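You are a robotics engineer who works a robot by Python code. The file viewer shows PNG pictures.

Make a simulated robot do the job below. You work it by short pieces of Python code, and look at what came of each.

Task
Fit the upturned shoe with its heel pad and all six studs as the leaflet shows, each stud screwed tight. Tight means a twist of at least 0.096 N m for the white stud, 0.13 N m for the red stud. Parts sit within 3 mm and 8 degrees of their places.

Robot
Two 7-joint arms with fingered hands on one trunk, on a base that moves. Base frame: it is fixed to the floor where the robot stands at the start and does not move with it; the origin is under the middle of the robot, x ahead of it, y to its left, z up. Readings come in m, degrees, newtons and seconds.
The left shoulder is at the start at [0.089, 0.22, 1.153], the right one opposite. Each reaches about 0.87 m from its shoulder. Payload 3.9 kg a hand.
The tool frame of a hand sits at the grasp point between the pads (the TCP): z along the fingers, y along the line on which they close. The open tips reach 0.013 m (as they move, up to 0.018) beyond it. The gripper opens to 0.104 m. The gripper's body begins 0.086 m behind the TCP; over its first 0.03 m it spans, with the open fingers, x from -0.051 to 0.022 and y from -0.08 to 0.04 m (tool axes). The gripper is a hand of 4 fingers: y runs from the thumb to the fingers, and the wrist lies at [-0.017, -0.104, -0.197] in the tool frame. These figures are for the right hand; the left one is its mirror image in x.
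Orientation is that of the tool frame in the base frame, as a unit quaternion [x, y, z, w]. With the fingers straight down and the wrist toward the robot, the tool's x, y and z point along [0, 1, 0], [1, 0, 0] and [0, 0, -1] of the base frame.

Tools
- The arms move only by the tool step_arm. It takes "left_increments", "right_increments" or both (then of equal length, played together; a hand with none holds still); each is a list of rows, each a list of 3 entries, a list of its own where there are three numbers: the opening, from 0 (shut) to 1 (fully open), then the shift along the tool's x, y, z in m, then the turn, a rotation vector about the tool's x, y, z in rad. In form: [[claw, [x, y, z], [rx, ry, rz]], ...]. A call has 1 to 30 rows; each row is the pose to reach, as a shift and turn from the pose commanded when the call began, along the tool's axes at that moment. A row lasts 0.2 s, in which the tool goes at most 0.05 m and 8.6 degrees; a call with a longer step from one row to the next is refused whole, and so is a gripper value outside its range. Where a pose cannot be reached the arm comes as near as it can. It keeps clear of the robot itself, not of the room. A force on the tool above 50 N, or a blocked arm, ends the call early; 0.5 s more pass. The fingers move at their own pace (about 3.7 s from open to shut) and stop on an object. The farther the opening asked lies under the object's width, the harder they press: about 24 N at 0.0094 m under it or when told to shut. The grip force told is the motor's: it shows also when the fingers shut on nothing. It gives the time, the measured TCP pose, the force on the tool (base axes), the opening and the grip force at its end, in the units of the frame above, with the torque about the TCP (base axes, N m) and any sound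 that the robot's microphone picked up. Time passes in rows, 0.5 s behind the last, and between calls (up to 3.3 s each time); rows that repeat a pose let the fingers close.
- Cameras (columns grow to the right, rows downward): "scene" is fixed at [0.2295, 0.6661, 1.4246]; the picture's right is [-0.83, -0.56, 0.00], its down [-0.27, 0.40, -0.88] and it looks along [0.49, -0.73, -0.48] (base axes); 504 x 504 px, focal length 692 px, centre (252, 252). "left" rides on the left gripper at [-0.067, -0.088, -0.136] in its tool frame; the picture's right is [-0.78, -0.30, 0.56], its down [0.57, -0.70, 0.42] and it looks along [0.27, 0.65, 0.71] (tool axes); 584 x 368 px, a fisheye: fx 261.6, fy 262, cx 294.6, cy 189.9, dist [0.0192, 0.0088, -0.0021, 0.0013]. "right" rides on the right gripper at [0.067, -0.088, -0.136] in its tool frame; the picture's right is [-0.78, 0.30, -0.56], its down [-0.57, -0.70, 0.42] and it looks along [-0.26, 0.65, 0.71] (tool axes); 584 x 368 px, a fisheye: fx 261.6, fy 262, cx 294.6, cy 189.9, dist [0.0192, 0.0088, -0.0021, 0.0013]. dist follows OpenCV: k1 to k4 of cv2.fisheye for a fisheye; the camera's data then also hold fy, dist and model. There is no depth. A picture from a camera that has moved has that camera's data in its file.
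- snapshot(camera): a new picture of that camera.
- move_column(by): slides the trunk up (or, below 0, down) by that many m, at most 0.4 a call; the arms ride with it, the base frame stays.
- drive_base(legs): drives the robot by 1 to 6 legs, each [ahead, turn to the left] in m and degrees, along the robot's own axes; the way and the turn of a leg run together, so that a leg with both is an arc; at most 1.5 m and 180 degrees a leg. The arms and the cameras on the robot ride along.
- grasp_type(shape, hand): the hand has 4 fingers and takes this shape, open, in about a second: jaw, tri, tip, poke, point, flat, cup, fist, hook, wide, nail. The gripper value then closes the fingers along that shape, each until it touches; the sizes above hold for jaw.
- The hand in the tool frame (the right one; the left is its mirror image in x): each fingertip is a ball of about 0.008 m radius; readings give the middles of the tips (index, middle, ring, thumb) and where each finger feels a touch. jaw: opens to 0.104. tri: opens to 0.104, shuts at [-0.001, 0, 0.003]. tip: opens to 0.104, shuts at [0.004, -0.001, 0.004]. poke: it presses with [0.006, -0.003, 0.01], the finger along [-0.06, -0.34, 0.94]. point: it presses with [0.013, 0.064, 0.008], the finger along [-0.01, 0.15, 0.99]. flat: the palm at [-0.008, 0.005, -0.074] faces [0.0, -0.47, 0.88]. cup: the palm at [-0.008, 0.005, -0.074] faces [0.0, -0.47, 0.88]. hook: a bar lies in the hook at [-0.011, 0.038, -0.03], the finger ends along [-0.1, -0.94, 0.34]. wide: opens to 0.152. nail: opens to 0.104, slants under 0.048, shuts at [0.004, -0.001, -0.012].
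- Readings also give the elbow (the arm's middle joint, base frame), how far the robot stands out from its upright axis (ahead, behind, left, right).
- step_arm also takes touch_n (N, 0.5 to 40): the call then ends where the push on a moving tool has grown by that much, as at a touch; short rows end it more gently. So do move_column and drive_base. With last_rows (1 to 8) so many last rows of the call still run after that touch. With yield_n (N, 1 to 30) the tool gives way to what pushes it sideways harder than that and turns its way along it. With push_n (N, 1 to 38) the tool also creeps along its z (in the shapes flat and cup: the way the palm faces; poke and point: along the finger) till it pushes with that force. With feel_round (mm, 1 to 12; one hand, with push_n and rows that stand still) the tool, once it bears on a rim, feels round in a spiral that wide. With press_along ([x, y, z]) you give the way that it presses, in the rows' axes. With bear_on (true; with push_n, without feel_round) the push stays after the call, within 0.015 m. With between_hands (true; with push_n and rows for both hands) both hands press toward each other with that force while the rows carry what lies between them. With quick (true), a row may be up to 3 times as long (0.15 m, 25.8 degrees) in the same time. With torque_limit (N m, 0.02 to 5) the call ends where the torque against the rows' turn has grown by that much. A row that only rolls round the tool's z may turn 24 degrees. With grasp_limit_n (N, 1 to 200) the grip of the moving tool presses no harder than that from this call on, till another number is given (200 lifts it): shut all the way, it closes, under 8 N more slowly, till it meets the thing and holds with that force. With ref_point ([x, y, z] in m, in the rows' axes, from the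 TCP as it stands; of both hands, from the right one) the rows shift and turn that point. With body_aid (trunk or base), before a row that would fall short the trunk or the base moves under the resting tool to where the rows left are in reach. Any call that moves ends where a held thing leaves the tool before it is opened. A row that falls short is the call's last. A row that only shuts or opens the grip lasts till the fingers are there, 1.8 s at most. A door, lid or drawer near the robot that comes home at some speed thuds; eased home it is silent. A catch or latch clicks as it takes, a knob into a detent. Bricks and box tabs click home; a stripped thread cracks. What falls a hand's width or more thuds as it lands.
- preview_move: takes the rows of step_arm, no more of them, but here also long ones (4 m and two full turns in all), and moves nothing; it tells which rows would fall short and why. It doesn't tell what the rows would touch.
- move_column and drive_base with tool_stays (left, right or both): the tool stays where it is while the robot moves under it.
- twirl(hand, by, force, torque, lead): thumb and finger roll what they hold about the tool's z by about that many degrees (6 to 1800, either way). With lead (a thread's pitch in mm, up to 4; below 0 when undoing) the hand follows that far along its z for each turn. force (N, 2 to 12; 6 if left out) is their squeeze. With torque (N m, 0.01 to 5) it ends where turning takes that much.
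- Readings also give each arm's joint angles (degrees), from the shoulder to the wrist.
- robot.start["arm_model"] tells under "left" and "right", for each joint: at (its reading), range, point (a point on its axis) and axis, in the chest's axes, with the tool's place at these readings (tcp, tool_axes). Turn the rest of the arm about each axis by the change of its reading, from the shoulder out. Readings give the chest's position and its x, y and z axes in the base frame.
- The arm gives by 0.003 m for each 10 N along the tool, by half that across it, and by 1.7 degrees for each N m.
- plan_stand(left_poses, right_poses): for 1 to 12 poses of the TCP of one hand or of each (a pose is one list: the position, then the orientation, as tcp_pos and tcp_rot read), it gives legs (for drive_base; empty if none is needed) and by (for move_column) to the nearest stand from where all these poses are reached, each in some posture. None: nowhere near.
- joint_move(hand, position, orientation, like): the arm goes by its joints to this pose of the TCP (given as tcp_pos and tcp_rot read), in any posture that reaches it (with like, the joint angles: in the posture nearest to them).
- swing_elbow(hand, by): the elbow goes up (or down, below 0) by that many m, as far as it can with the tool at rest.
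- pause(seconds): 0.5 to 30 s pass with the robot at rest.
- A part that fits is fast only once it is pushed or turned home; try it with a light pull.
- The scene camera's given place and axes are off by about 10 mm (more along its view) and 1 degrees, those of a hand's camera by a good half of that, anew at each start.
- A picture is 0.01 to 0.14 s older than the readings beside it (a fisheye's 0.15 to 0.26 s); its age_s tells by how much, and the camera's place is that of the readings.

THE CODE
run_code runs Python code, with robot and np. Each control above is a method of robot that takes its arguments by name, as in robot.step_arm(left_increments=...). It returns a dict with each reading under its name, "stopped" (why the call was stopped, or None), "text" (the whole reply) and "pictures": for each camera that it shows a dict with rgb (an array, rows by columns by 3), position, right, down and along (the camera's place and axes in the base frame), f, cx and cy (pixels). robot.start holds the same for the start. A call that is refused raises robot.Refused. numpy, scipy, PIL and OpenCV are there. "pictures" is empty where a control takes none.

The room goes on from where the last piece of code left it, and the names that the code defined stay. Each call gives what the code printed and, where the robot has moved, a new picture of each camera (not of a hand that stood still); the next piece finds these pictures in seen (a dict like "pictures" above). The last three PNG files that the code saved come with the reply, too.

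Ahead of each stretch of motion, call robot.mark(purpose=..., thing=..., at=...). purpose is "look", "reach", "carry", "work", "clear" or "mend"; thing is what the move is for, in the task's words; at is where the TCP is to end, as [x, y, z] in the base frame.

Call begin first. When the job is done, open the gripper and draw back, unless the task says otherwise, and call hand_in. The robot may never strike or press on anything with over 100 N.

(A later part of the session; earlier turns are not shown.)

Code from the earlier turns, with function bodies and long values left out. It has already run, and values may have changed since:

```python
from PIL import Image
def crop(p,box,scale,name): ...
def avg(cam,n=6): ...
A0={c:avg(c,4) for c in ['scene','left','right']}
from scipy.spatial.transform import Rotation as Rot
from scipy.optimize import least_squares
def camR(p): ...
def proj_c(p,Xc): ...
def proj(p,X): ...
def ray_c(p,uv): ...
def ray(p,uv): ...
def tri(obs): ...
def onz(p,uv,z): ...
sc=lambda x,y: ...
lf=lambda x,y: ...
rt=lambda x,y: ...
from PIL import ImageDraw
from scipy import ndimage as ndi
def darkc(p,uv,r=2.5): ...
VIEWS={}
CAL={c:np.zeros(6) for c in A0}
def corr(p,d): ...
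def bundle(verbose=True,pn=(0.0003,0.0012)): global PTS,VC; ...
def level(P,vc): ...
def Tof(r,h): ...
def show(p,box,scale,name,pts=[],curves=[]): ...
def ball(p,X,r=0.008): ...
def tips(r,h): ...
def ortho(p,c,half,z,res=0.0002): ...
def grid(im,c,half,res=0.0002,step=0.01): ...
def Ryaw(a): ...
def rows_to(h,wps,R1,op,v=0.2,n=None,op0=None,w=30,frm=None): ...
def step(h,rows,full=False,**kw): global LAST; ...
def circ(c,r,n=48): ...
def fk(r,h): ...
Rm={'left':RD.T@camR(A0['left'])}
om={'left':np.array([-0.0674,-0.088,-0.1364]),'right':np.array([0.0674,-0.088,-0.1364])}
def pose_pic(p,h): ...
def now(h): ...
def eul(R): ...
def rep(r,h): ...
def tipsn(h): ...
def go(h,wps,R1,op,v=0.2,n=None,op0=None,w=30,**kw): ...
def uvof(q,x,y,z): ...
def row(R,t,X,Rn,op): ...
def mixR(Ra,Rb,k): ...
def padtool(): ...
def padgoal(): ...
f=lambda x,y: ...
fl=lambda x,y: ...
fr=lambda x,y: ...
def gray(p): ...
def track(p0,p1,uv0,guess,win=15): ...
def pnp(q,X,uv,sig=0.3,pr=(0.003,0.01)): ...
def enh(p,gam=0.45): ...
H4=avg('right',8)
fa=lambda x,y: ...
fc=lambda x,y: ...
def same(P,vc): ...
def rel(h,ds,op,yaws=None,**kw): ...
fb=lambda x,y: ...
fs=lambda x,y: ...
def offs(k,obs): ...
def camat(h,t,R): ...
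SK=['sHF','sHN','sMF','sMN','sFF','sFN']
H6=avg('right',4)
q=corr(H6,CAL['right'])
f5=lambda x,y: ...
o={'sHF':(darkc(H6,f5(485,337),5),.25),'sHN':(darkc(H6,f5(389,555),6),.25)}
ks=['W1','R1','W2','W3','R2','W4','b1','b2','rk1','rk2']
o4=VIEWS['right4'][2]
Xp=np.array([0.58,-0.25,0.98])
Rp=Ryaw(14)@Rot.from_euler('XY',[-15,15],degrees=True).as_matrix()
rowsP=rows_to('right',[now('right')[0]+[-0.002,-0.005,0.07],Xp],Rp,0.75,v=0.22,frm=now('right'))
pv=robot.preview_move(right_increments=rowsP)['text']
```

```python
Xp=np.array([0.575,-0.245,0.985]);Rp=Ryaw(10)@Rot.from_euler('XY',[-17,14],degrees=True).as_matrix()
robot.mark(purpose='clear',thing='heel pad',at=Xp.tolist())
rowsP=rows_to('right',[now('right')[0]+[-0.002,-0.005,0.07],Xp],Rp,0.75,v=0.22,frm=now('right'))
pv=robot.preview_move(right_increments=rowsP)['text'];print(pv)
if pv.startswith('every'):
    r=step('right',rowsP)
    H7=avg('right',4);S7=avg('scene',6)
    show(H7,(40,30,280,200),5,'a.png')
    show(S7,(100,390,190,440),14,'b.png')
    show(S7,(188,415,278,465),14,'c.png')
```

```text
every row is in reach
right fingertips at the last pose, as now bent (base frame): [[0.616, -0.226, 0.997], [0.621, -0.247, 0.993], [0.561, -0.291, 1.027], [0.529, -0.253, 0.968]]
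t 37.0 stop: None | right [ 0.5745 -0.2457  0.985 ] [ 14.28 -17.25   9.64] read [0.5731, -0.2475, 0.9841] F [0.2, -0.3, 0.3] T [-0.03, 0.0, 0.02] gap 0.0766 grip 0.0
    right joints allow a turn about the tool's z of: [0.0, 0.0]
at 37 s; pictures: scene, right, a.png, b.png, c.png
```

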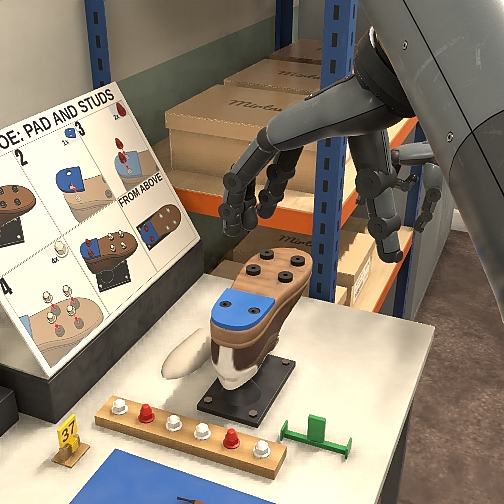

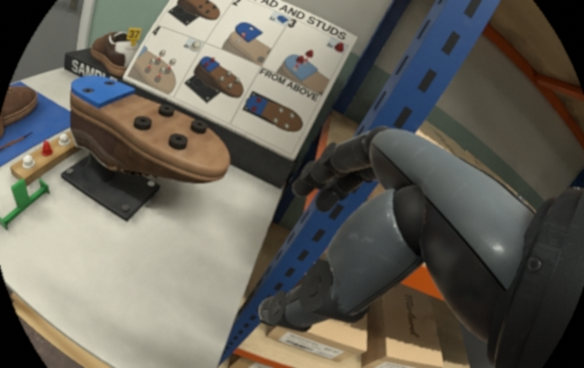

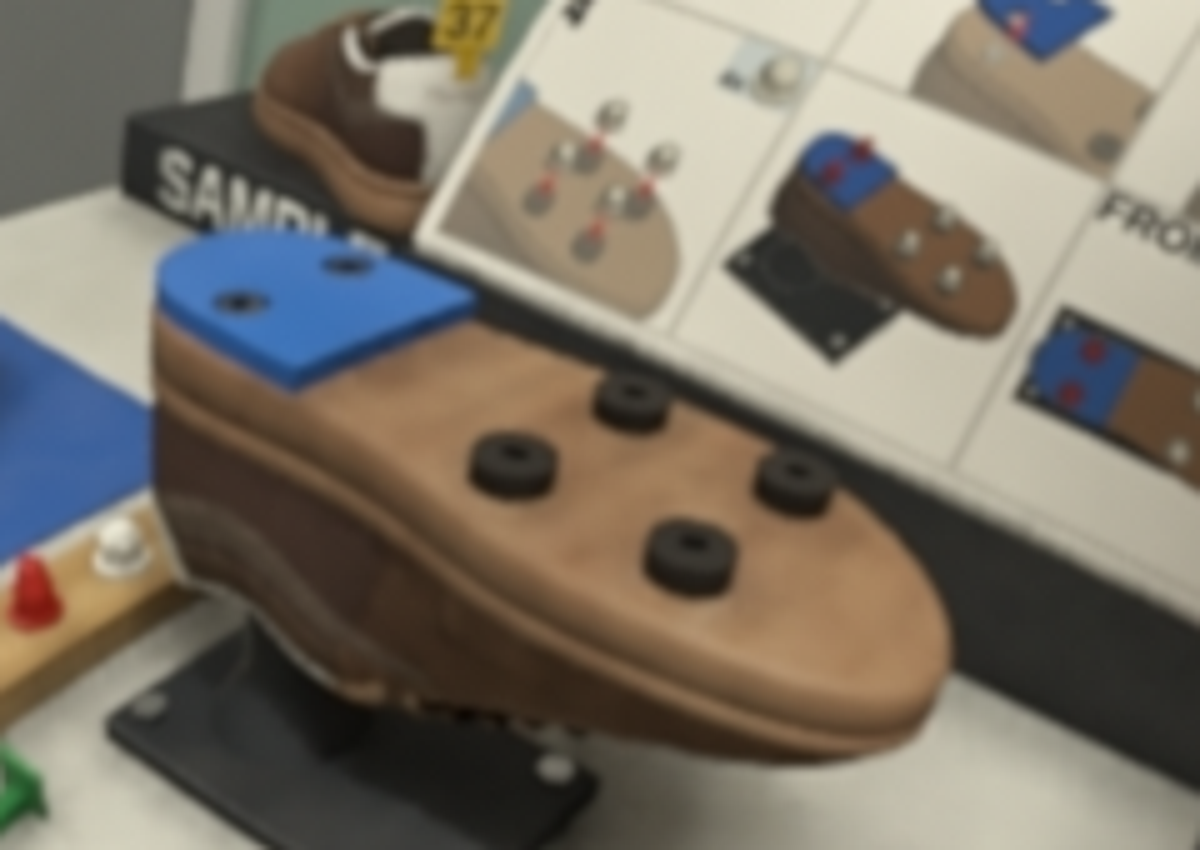

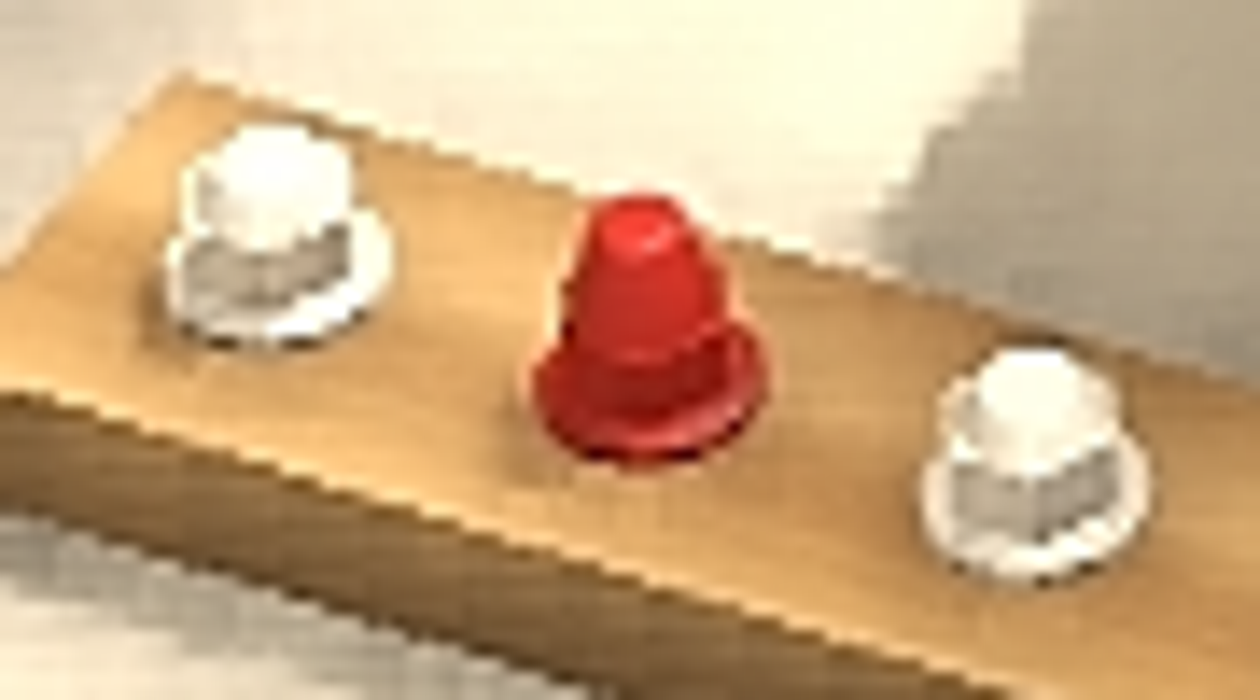

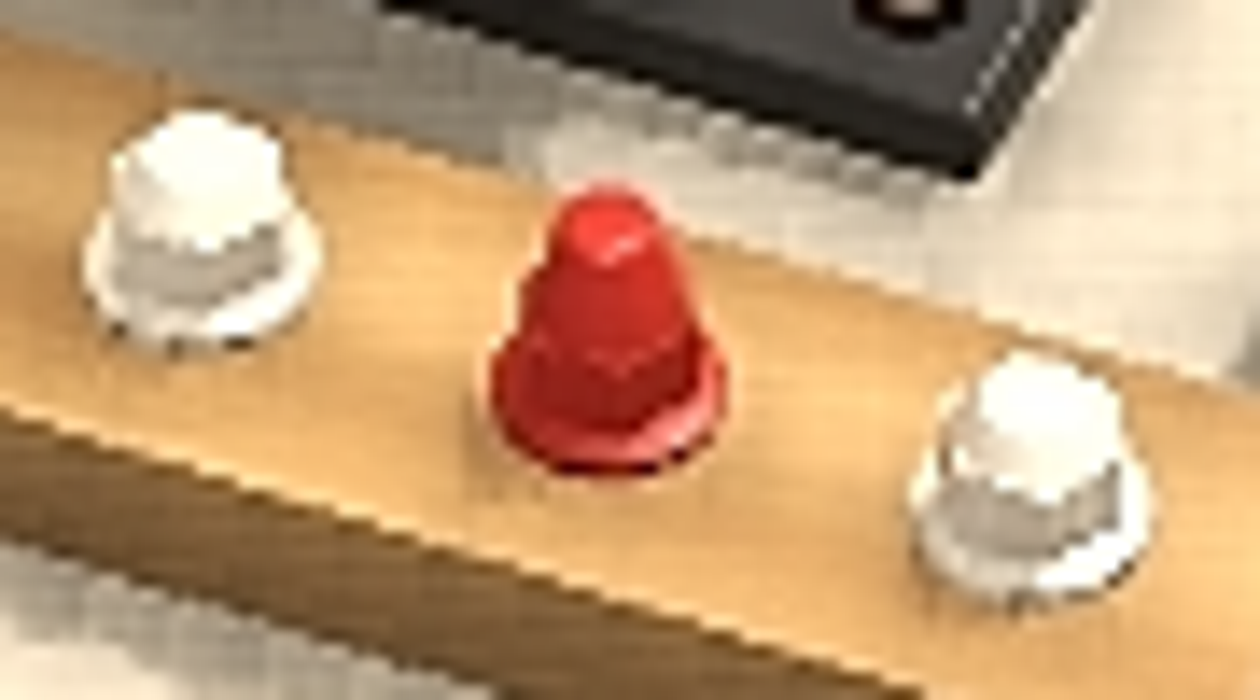

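```python
f=lambda x,y:np.array([40+x/5,30+y/5])
o={k:(darkc(H7,f(*uv),3),.3) for k,uv in dict(sHF=(347,264),sHN=(241,301),sMF=(634,392),sMN=(516,453),sFF=(798,471),sFN=(693,542)).items()}
o.update({'b1':(f(149,706),.5),'R2':(f(30,561),.6),'W3':(f(119,524),.7)})
VIEWS['right7']=('right',H7,o)
bundle(False,pn=(0.0008,0.003))
X=PTS['R2'];print(X)
R=Ryaw(-15);tg=np.r_[X[:2],0.875]-R@np.array([-0.004,-0.001,0])
rows=rows_to('left',[tg+[-0.02,0.02,0.12],tg],R,0.30,op0=1.0,v=0.2,frm=now('left'))
pv=robot.preview_move(left_increments=rows)['text'];print(pv)
if pv.startswith('every'):
    robot.mark(purpose='reach',thing='red stud',at=[tg[0],tg[1],0.828])
    LAST=robot.grasp_type(shape='tip',hand='left')
    r=step('left',rows);print(tg,r['left_fingertips'],r['left_elbow'],r['left_joint angles'])
    L8=avg('left',4)
    show(L8,(200,90,480,368),4,'a.png')
```

```text
scene0 rms 0.22 {}
left0 rms 0.53 {'rk1': [-0.1, -1.5]}
right0 rms 0.31 {}
right1 rms 0.3 {}
right2 rms 0.39 {}
right3 rms 0.21 {}
left1 rms 0.25 {}
right4 rms 0.18 {}
left2 rms 0.27 {}
right5 rms 0.21 {}
right7 rms 0.15 {}
[0.594  0.1542 0.8355]
every row is in reach
left fingertips at the last pose, as now bent (base frame): [[0.651, 0.131, 0.872], [0.658, 0.153, 0.871], [0.664, 0.177, 0.875], [0.539, 0.174, 0.874]]
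t 41.2 stop: None | left [0.596  0.157  0.8765] [ -0.15  -0.2  -14.68] read [0.5963, 0.1574, 0.8759] F [-0.1, -0.3, 0.3] T [0.01, 0.06, 0.01] gap 0.0314 grip 0.0
    left joints allow a turn about the tool's z of: [10.0, -330.0]
[0.596  0.1579 0.875 ] [[-0.0089, 0.0227, 0.0041], [0.011, -0.0031, -0.0452], [0.0295, -0.0068, -0.0531], [-0.0001, -0.0247, 0.0035]] [0.2589, 0.4471, 1.0956] [50.5, 65.1, -49.9, 99.2, -119.2, 57.7, -148.4]
at 41 s; pictures: scene, left, a.png
```

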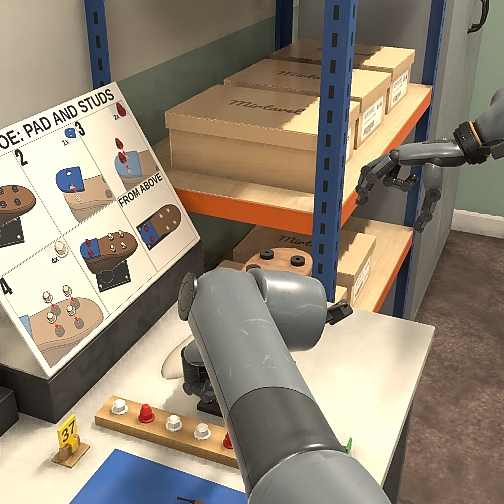

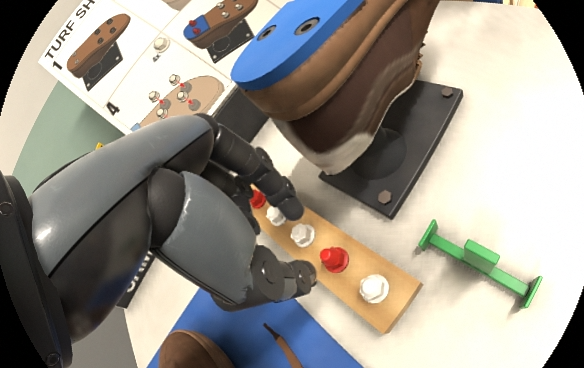

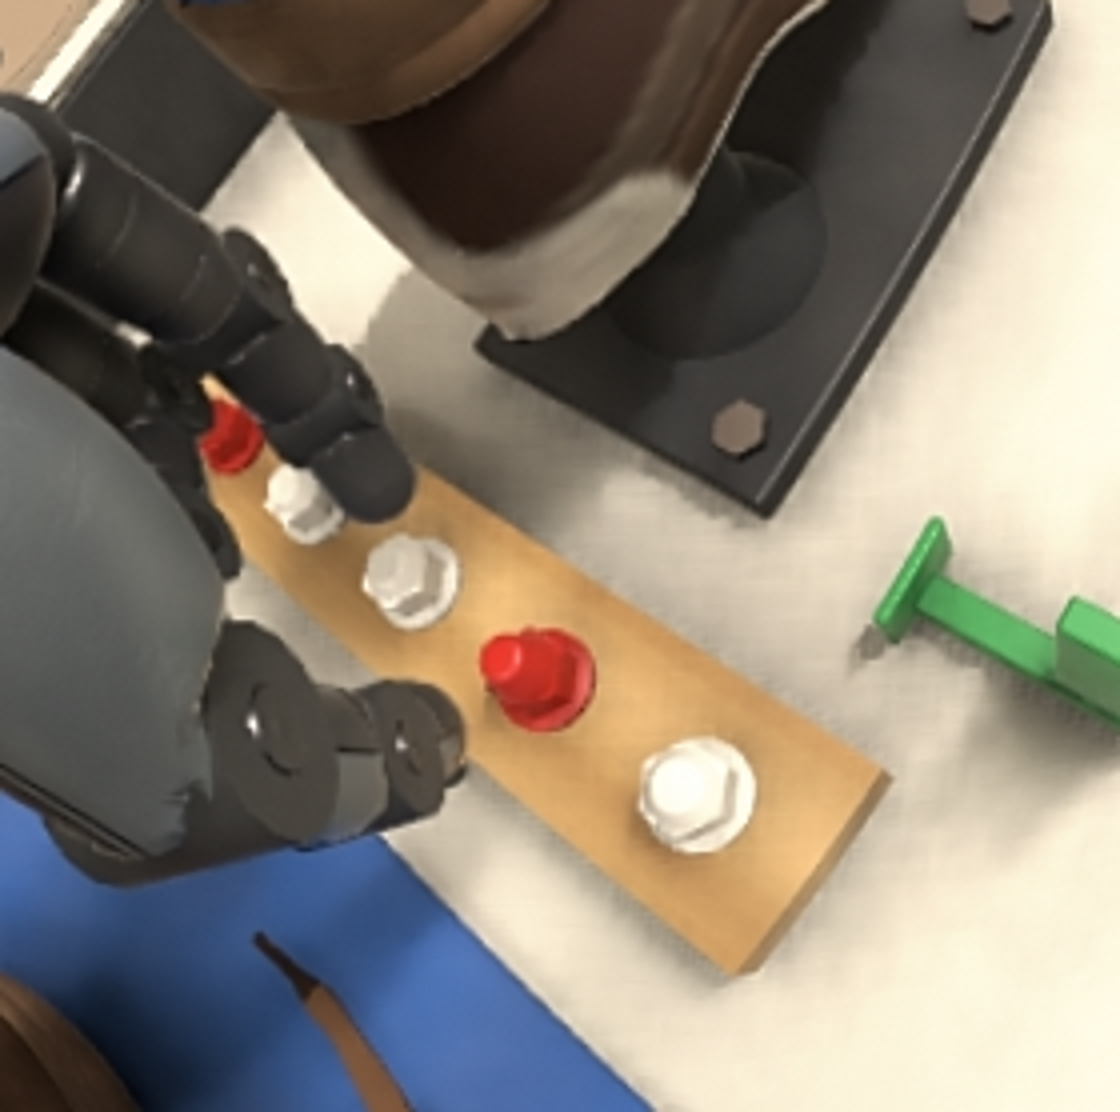

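```python
f=lambda x,y:np.array([200+x/4,90+y/4])
o={'R2':(f(501,659),.4),'W4':(f(677,788),.5),'W3':(f(387,566),.6),'W2':(f(283,487),.7),'b1':(f(738,427),.4),'b2':(f(988,9),.6),'rk1':(f(881,768),.6),'rk2':(f(737,977),.6),'sHN':(darkc(L8,(307,26),4),.4),'sHF':(darkc(L8,(267,32),3),.4)}
print(o['sHN'],o['sHF'])
VIEWS['left8']=('left',L8,o)
VIEWS['left0'][2].pop('rk1')
bundle(pn=(0.0008,0.003))
def studwire(c,ang,H,AF=0.013,hf=0.002,hh=0.009,rt_=0.004,ax=None):
    c=np.array(c);a=np.radians(ang+30+60*np.arange(7));hx=np.c_[np.cos(a),np.sin(a),0*a]*AF/np.sqrt(3)
    Z=np.array([0,0,1.])
    return [circ(c+hf*Z,0.01),c+hx+hh*Z,c+hx+hf*Z,circ(c+H*Z,rt_)]
q=VC['left8']
show(q,(285,215,400,310),11,'a.png')
ims=[]
for k in ['W4','R2','W3']:
    ims.append(ortho(enh(q,1.0 if k[0]=='R' else 2.5),PTS[k][:2],0.016,0.8225,res=0.00007))
Image.fromarray(np.hstack(ims)).save('b.png')
show(q,(250,170,350,310),7,'c.png',curves=[ball(q,X) for X in tipsn('left')])
```

```text
(array([307.2659,  26.9643]), 0.4) (array([267.249,  32.821]), 0.4)
scene0 rms 0.22 {}
left0 rms 0.51 {'R2': [-0.5, -1.9]}
right0 rms 0.3 {}
right1 rms 0.24 {}
right2 rms 0.37 {}
right3 rms 0.19 {}
left1 rms 0.25 {}
right4 rms 0.2 {}
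left2 rms 0.24 {}
right5 rms 0.25 {}
right7 rms 0.17 {}
left8 rms 0.3 {}
scene [ 0.002  -0.0022 -0.0175  0.0044  0.0077 -0.0048] [0.0025 0.0022 0.0024 0.0025 0.003  0.0026]
left [ 0.0014  0.0032  0.0119  0.0042 -0.0077 -0.0055] [0.0011 0.0012 0.0013 0.0031 0.0027 0.0027]
right [-0.0003 -0.0019  0.0027 -0.0059  0.0041  0.0049] [0.001  0.0009 0.0012 0.0027 0.0025 0.0024]
R1 [0.7113 0.1785 0.8357] [0.0015 0.0013 0.001 ]
R2 [0.5945 0.1538 0.8357] [0.0013 0.0011 0.001 ]
W1 [0.7502 0.1869 0.8299] [0.0016 0.0013 0.001 ]
W2 [0.6722 0.1704 0.8299] [0.0014 0.0012 0.001 ]
W3 [0.6336 0.1619 0.8299] [0.0014 0.0011 0.001 ]
W4 [0.555  0.1454 0.8299] [0.0013 0.0011 0.001 ]
b1 [0.6049 0.0903 0.8127] [0.0013 0.0011 0.0009]
b2 [ 0.6268 -0.0286  0.8127] [0.0014 0.0011 0.0009]
b3 [0.6703 0.1016 0.8124] [0.0017 0.0013 0.0013]
h2F [0.6619 0.0721 0.959 ] [0.0013 0.0011 0.0009]
h2N [0.6238 0.0643 0.9585] [0.0013 0.0011 0.001 ]
hF [0.6639 0.0269 0.9834] [0.0013 0.0011 0.0009]
hN [0.6258 0.0189 0.9825] [0.0013 0.0011 0.0009]
hc [ 0.6846 -0.0076  0.9831] [0.0023 0.0023 0.0021]
pF [ 0.5308 -0.0175  0.8062] [0.0014 0.0012 0.0007]
pN [ 0.4909 -0.0173  0.8062] [0.0014 0.0012 0.0007]
pcF [ 0.5439 -0.0546  0.8062] [0.0015 0.0012 0.0007]
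pcN [ 0.4763 -0.0538  0.8061] [0.0014 0.0012 0.0007]
qF [ 0.5452 -0.1023  0.8062] [0.0015 0.0013 0.0007]
qN [ 0.5062 -0.1118  0.8062] [0.0015 0.0013 0.0007]
qcF [ 0.5678 -0.1345  0.8062] [0.0017 0.0014 0.0007]
rk1 [0.536  0.1189 0.8134] [0.0013 0.0011 0.001 ]
rk2 [0.5266 0.1609 0.8138] [0.0013 0.0011 0.001 ]
sFF [ 0.694  -0.0783  0.9507] [0.0014 0.0011 0.0008]
sFN [ 0.6467 -0.087   0.9508] [0.0013 0.0011 0.0008]
sHF [0.6628 0.0701 0.9507] [0.0012 0.001  0.0008]
sHN [0.6232 0.0628 0.9507] [0.0012 0.001  0.0008]
sMF [ 0.6848 -0.0289  0.9508] [0.0013 0.0011 0.0008]
sMN [ 0.6376 -0.0377  0.9508] [0.0013 0.001  0.0008]
at 41 s; pictures: a.png, b.png, c.png
```

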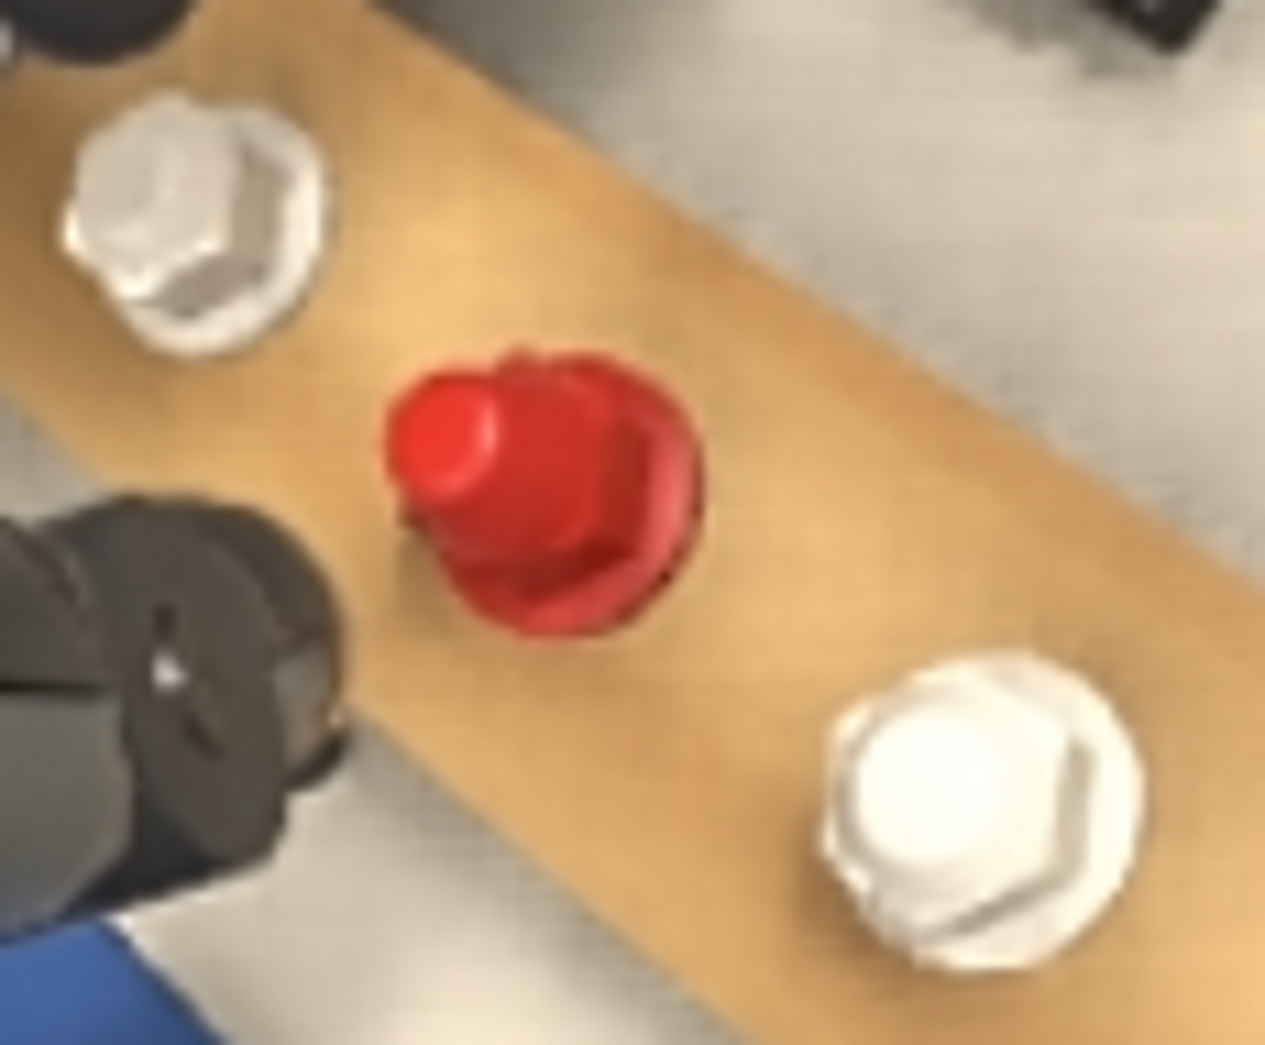

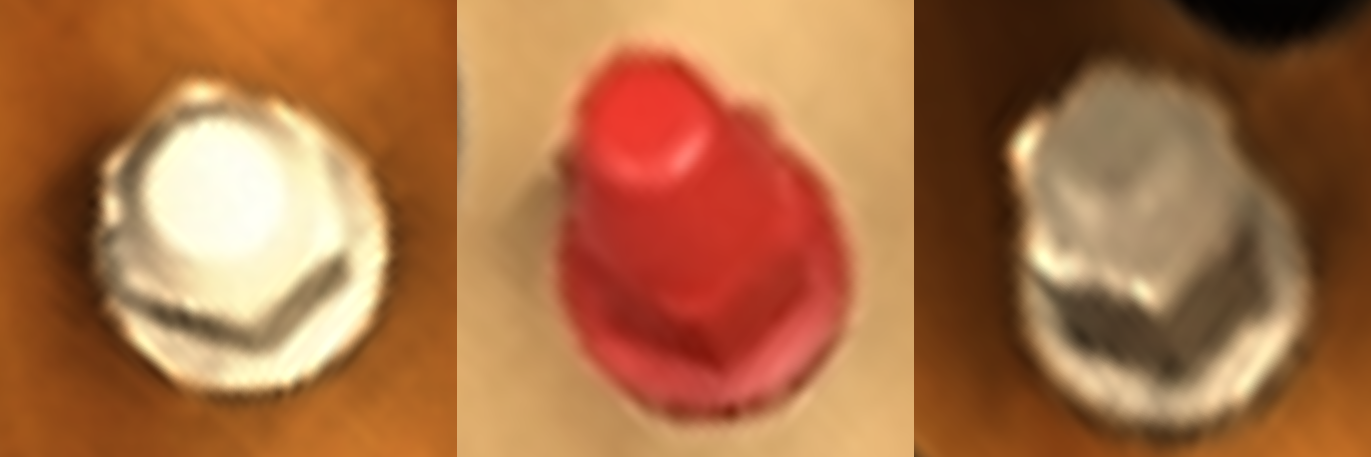

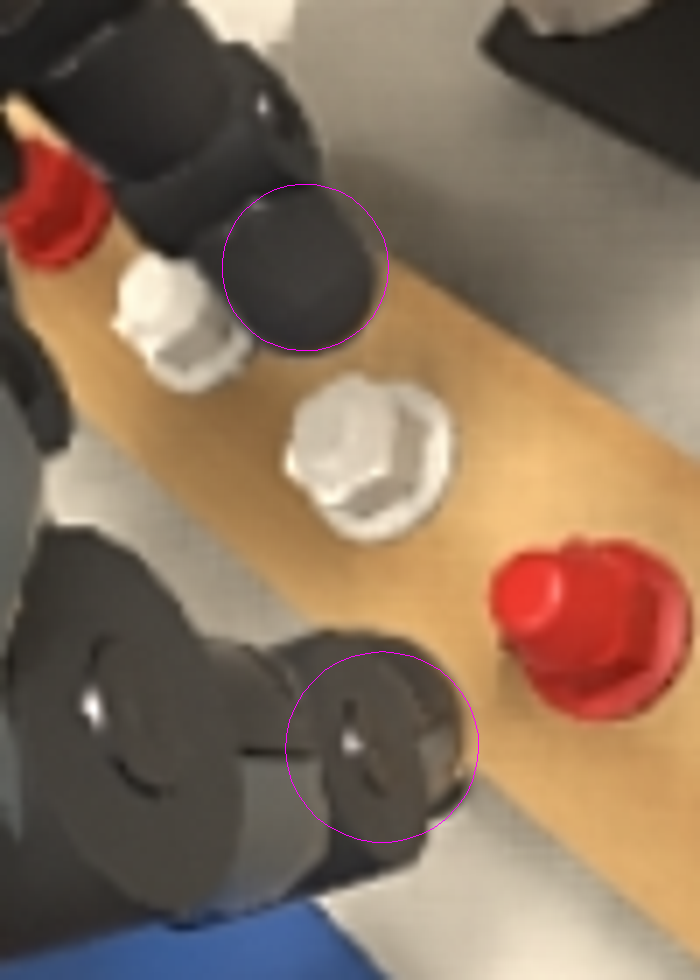

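```python
def toolof(q,h='left'):
    d=CAL[h];Rn=camR(q)@Rot.from_rotvec(d[3:]).as_matrix().T;R=Rn@Rm[h].T
    return q['position']-Rn@d[:3]-R@om[h],R
PIN=np.array([-0.004,-0.001,0.0038])
t,R=toolof(VC['left8']);print(t,eul(R),fk(LAST,'left')[0])
Rg=Ryaw(-5);Xg=np.r_[PTS['R2'][:2],0.8235]-Rg@PIN;print(Xg)
r=step('left',rows_to('left',[Xg+[0,0,0.02],Xg+[0,0,0.006]],Rg,0.24,v=0.1,frm=(t,R)))
r=rel('left',[[0,0,-z] for z in (0.002,0.004,0.0055,0.007,0.0085)],0.24,touch_n=1.5)
print(r['left_fingertips'],tipsn('left'))
L9=avg('left',4);q=corr(L9,CAL['left'])
show(q,(250,190,350,300),9,'a.png',curves=[ball(q,X) for X in tipsn('left')])
```

```text
[0.5954 0.1571 0.8757] [ -0.18  -0.1  -14.64] [0.5945 0.1565 0.8756]
[0.5959 0.1577 0.8273]
t 42.5 stop: None | left [0.5976 0.1573 0.8325] [ 0.04  0.02 -5.34] read [0.5974, 0.1601, 0.8323] F [0.6, -0.4, 0.5] T [0.03, 0.01, 0.02] gap 0.0223 grip 0.0
    left joints allow a turn about the tool's z of: [20.0, -320.0]
t 43.6 stop: stopped in row 3 (left hand): the force on the tool changed by as much as was asked; the commanded pose now lies on the row's line, as far along as the tool got | left [0.5957 0.1589 0.8287] [ 0.02 -0.   -5.37] read [0.597, 0.1595, 0.8298] F [-0.7, -0.1, 0.5] T [0.0, 0.0, -0.01] gap 0.0236 grip 0.1
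    left joints allow a turn about the tool's z of: [20.0, -330.0]
    stopped in row 3 (left hand): the force on the tool changed by as much as was asked; the commanded pose now lies on the row's line, as far along as the tool got
[[-0.0086, 0.0202, 0.0041], [0.0112, -0.0041, -0.0456], [0.0301, -0.0069, -0.0537], [0.0002, -0.0213, 0.0027]] [[0.615  0.1485 0.8246]
 [0.5927 0.1704 0.8743]
 [0.5917 0.1895 0.8824]
 [0.5745 0.1611 0.826 ]]
at 44 s; pictures: scene, left, a.png
```

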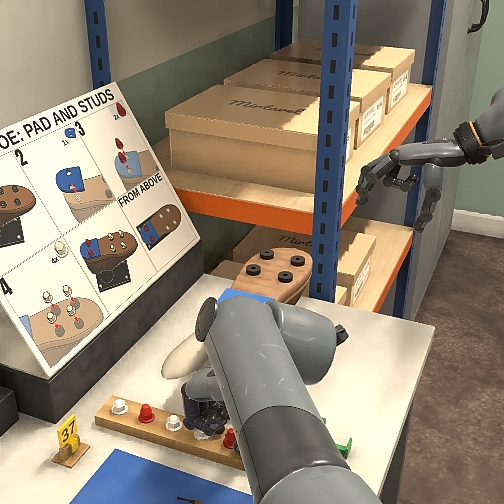

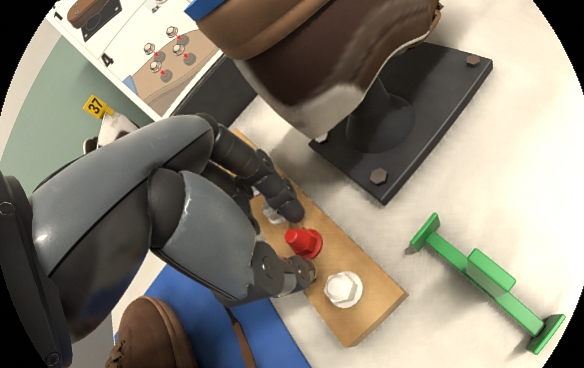

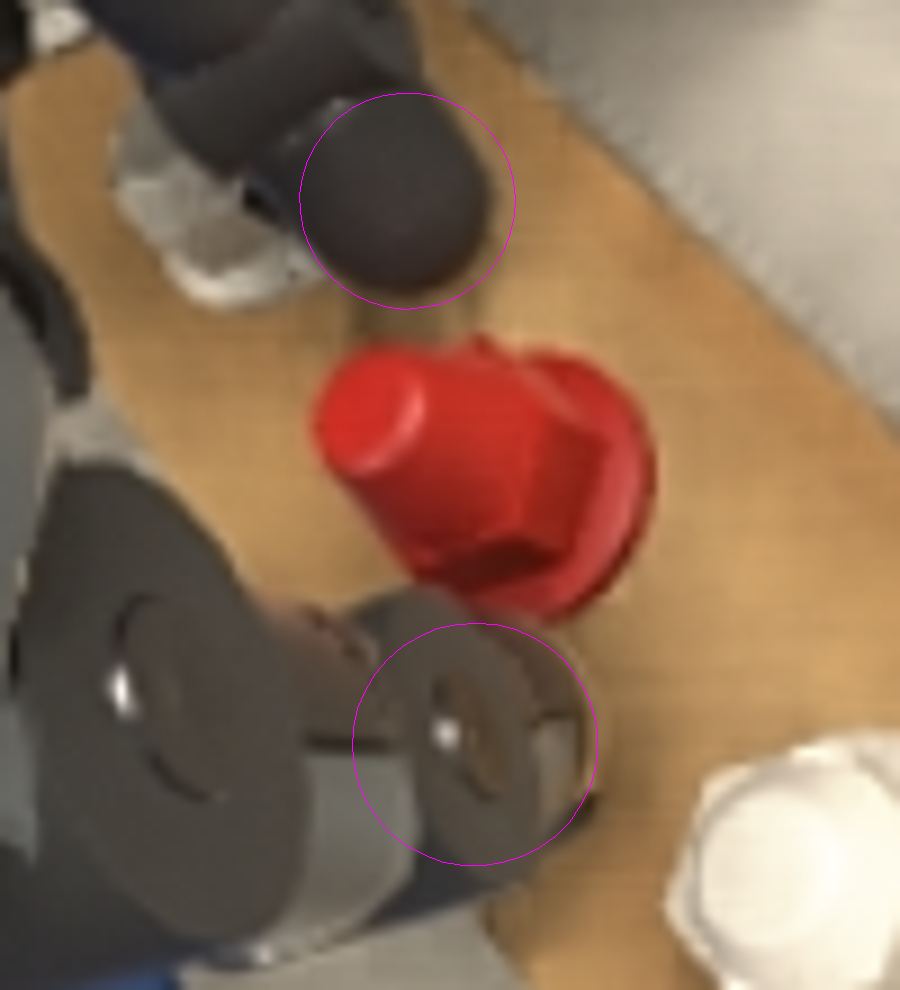

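```python
def blobc(p,uv,r,chan):
    g=chan(np.asarray(p['rgb'],float));uv=np.array(uv,float)
    o=np.arange(-r,r+1e-6,0.25);X,Y=np.meshgrid(o,o);m=(X**2+Y**2)<=r*r
    for i in range(10):
        v=ndi.map_coordinates(g,[uv[1]-.5+Y,uv[0]-.5+X],order=1)
        lo,hi=np.percentile(v[m],[25,90]);w=(v>(lo+hi)/2)*m
        lab,n=ndi.label(w);c=len(o)//2;k=lab[c,c] or np.argmax(np.bincount(lab[lab>0]));w=lab==k
        uv=uv+np.array([(w*X).sum(),(w*Y).sum()])/w.sum()
    return uv
f=lambda x,y:np.array([250+x/9,190+y/9])
o={'R2':(f(369,410),.3),'W4':(f(777,868),.4),'b1':(blobc(L9,(378,176),11,lambda a:a[...,0]),.5),'b2':(blobc(L9,(472,60),7.5,lambda a:a[...,0]),.5),'rk1':(np.array([405.5,293.5]),1.),'rk2':(np.array([345,347.5]),1.)}
print({k:(v[0]-proj(q,PTS[k])[0]).round(1) for k,v in o.items()})
VIEWS['left9']=('left',L9,o)
bundle(False,pn=(0.0008,0.003));print(CAL['left'])
t,R=toolof(VC['left9']);print(t,eul(R),R.T@(PTS['R2']-t))
q=VC['left9'];base=np.r_[PTS['R2'][:2],0.8137]
show(q,(250,190,350,300),9,'a.png',curves=studwire(base,-18,0.022,AF=0.0135,hh=0.009)+[ball(q,t+R@np.array(X)) for X in LAST['left_fingertips']])
```

```text
{'R2': array([0.4, 0.4]), 'W4': array([0.6, 1.3]), 'b1': array([0.1, 1.6]), 'b2': array([  5.3, -18.2]), 'rk1': array([1.1, 3.7]), 'rk2': array([-2.9,  2.2])}
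scene0 rms 0.23 {}
left0 rms 0.53 {'R2': [-0.5, -1.9]}
right0 rms 0.29 {}
right1 rms 0.25 {}
right2 rms 0.46 {}
right3 rms 0.2 {}
left1 rms 0.25 {}
right4 rms 0.23 {}
left2 rms 0.25 {}
right5 rms 0.28 {}
right7 rms 0.19 {}
left8 rms 0.31 {}
left9 rms 4.73 {'b1': [1.3, -1.8], 'b2': [-1.7, 15.8], 'rk2': [2.8, 0.2]}
[ 0.0019  0.0027  0.0124  0.0015 -0.0086 -0.0053]
[0.5966 0.1599 0.8275] [ 0.26  0.02 -5.03] [-0.0063 -0.0021 -0.0082]
at 44 s; pictures: a.png
```

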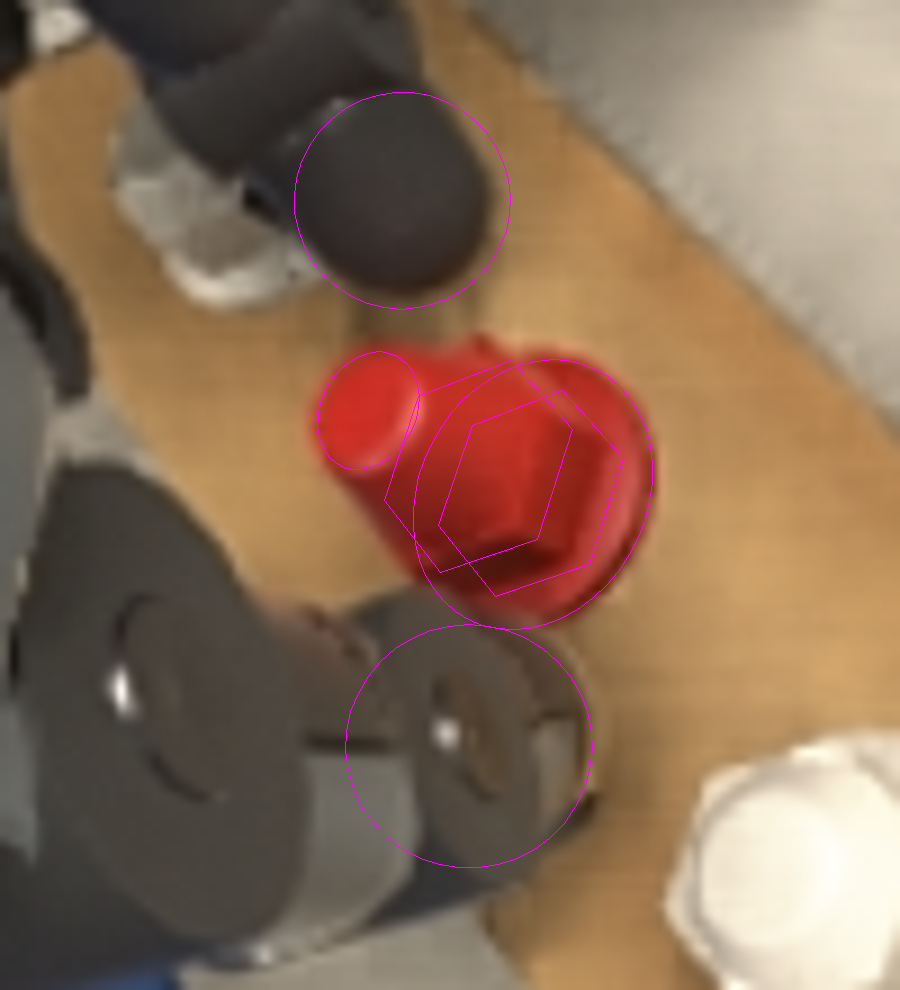

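```python
def mosaic(p,uvs,half=16,scale=10,name='b.png'):
    ims=[]
    for uv in uvs:
        x,y=int(round(uv[0]))-half,int(round(uv[1]))-half
        im=show(p,(x,y,x+2*half,y+2*half),scale,None);d=ImageDraw.Draw(im);u=(np.array(uv)-[x,y])*scale
        d.line([u[0]-6,u[1],u[0]+6,u[1]],fill=(0,255,0));d.line([u[0],u[1]-6,u[0],u[1]+6],fill=(0,255,0));d.text((2,2),f'{x},{y}',fill=(255,0,255));ims.append(np.array(im))
    while len(ims)%4: ims.append(ims[0]*0)
    Image.fromarray(np.vstack([np.hstack(ims[i:i+4]) for i in range(0,len(ims),4)])).save(name)
mosaic(L9,[(378,176),(472,60),(405,294),(345,347),(321,137),(384,203),(492,60),(310,143)])
o8=VIEWS['left8'][2];mosaic(L8,[o8[k][0] for k in ['b1','b2','rk1','rk2','sHN','sHF','R2','W4']],name='c.png')
```

```text
at 44 s; pictures: b.png, c.png
```

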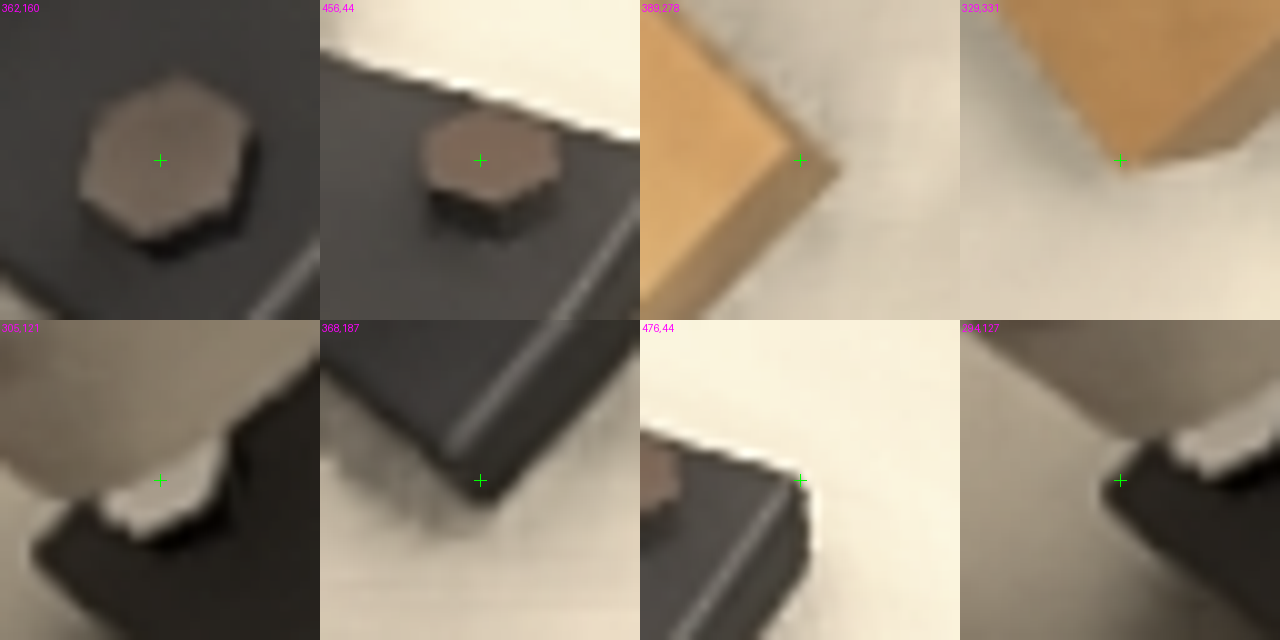

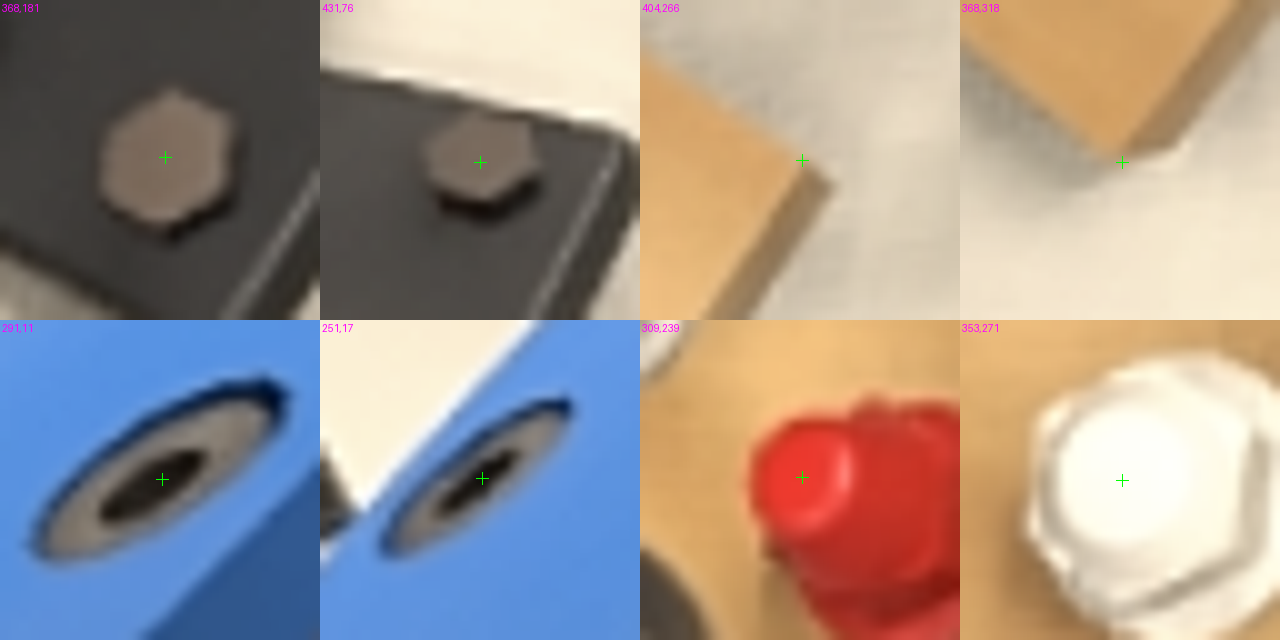

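```python
A=np.array
VIEWS['left9'][2].update({'b1':(A([378.2,175.7]),.3),'b2':(A([473.0,59.5]),.3),'rk1':(A([403.9,292.6]),.4),'rk2':(A([345.2,348.5]),.4)})
VIEWS['left8'][2].update({'b2':(A([447.1,91.7]),.3),'rk1':(A([420.3,282.4]),.4),'rk2':(A([383.2,334.3]),.4),'sHN':(A([306.2,27.6]),.3),'sHF':(A([266.7,33.2]),.3)})
bundle(False,pn=(0.0008,0.003));print(CAL['left'],PTS['R2'],PTS['rk1'],PTS['rk2'])
t,R=toolof(VC['left9']);print(t,eul(R),R.T@(PTS['R2']-t))
q=VC['left9']
top=[((480,338),12),((560,410),-108),((525,515),-168),((430,552),132)];bot=[((607,437),-108),((573,551),-168),((482,590),132)]
def res(x):
    r=[]
    for L,h in ((top,x[1]),(bot,x[2])):
        for uv,a in L:
            a=np.radians(a+x[3]);r.append(proj(q,np.r_[PTS['R2'][:2]+x[0]/np.sqrt(3)*A([np.cos(a),np.sin(a)]),PTS['R2'][2]-h])[0]-f(*uv))
    return np.concatenate(r)
for a0 in (12,-48):
    top[0]=((480,338),a0);s=least_squares(res,[0.013,0.012,0.019,0],x_scale=[1e-3,1e-3,1e-3,1]);print(s.x,s.fun.round(1))
```

```text
scene0 rms 0.21 {}
left0 rms 0.53 {'R2': [-0.4, -2.1]}
right0 rms 0.3 {}
right1 rms 0.32 {}
right2 rms 0.42 {}
right3 rms 0.26 {}
left1 rms 0.25 {}
right4 rms 0.3 {}
left2 rms 0.24 {}
right5 rms 0.37 {'rk2': [-1.0, -0.6]}
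right7 rms 0.19 {}
left8 rms 0.22 {}
left9 rms 0.38 {}
[ 0.002   0.0027  0.0118  0.0026 -0.0094 -0.0056] [0.5943 0.1535 0.8356] [0.5353 0.1191 0.8137] [0.526  0.1615 0.8146]
[0.5962 0.1589 0.8285] [-0.06 -0.11 -5.25] [-0.0056 -0.0014 -0.007 ]
[ 0.0128  0.0124  0.0184 -3.1712] [-6.9  6.7 -0.1  3.1 -0.4  2.7  0.   1.5 -0.5  2.8 -0.8  1.1 -0.6 -0.4]
[0.0138 0.0104 0.0175 6.6111] [-0.2  1.3 -1.3 -0.1 -0.2  0.9 -0.4  2.  -0.7  0.3  0.4 -0.2  0.   0.5]
at 44 s; pictures: none, as the robot has not moved
```

```python
d=[-0.0018,-0.0003,0.0007]
r=step('left',[[0.2,d,[0,0,0]],[0.2,d,[0,0,0]],[0.0,d,[0,0,0]]],grasp_limit_n=10)
print(r['left_fingertips'])
L10=avg('left',4);q=corr(L10,CAL['left'])
show(q,(250,190,350,300),9,'a.png')
show(avg('right',2),(10,100,110,200),8,'b.png')
```

```text
t 44.8 stop: None | left [0.5947 0.1569 0.8285] [ 0.06 -0.05 -5.38] read [0.5964, 0.1555, 0.8294] F [0.4, 0.0, 1.7] T [-0.02, -0.03, -0.03] gap 0.0166 grip 9.9
    left_mean force: [-0.4, 0.36, 0.52]
    left_touch: [[-0.0065, 0.0068, 0.0029], -, -, [-0.0015, -0.0071, 0.0017]]
    right_mean force: [0.06, 0.19, -0.13]
    left joints allow a turn about the tool's z of: [20.0, -330.0]
[[-0.0076, 0.0123, 0.0036], [0.0114, -0.0028, -0.0541], [0.0303, -0.0064, -0.0619], [0.0011, -0.0129, 0.0019]]
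at 45 s; pictures: scene, left, a.png, b.png
```

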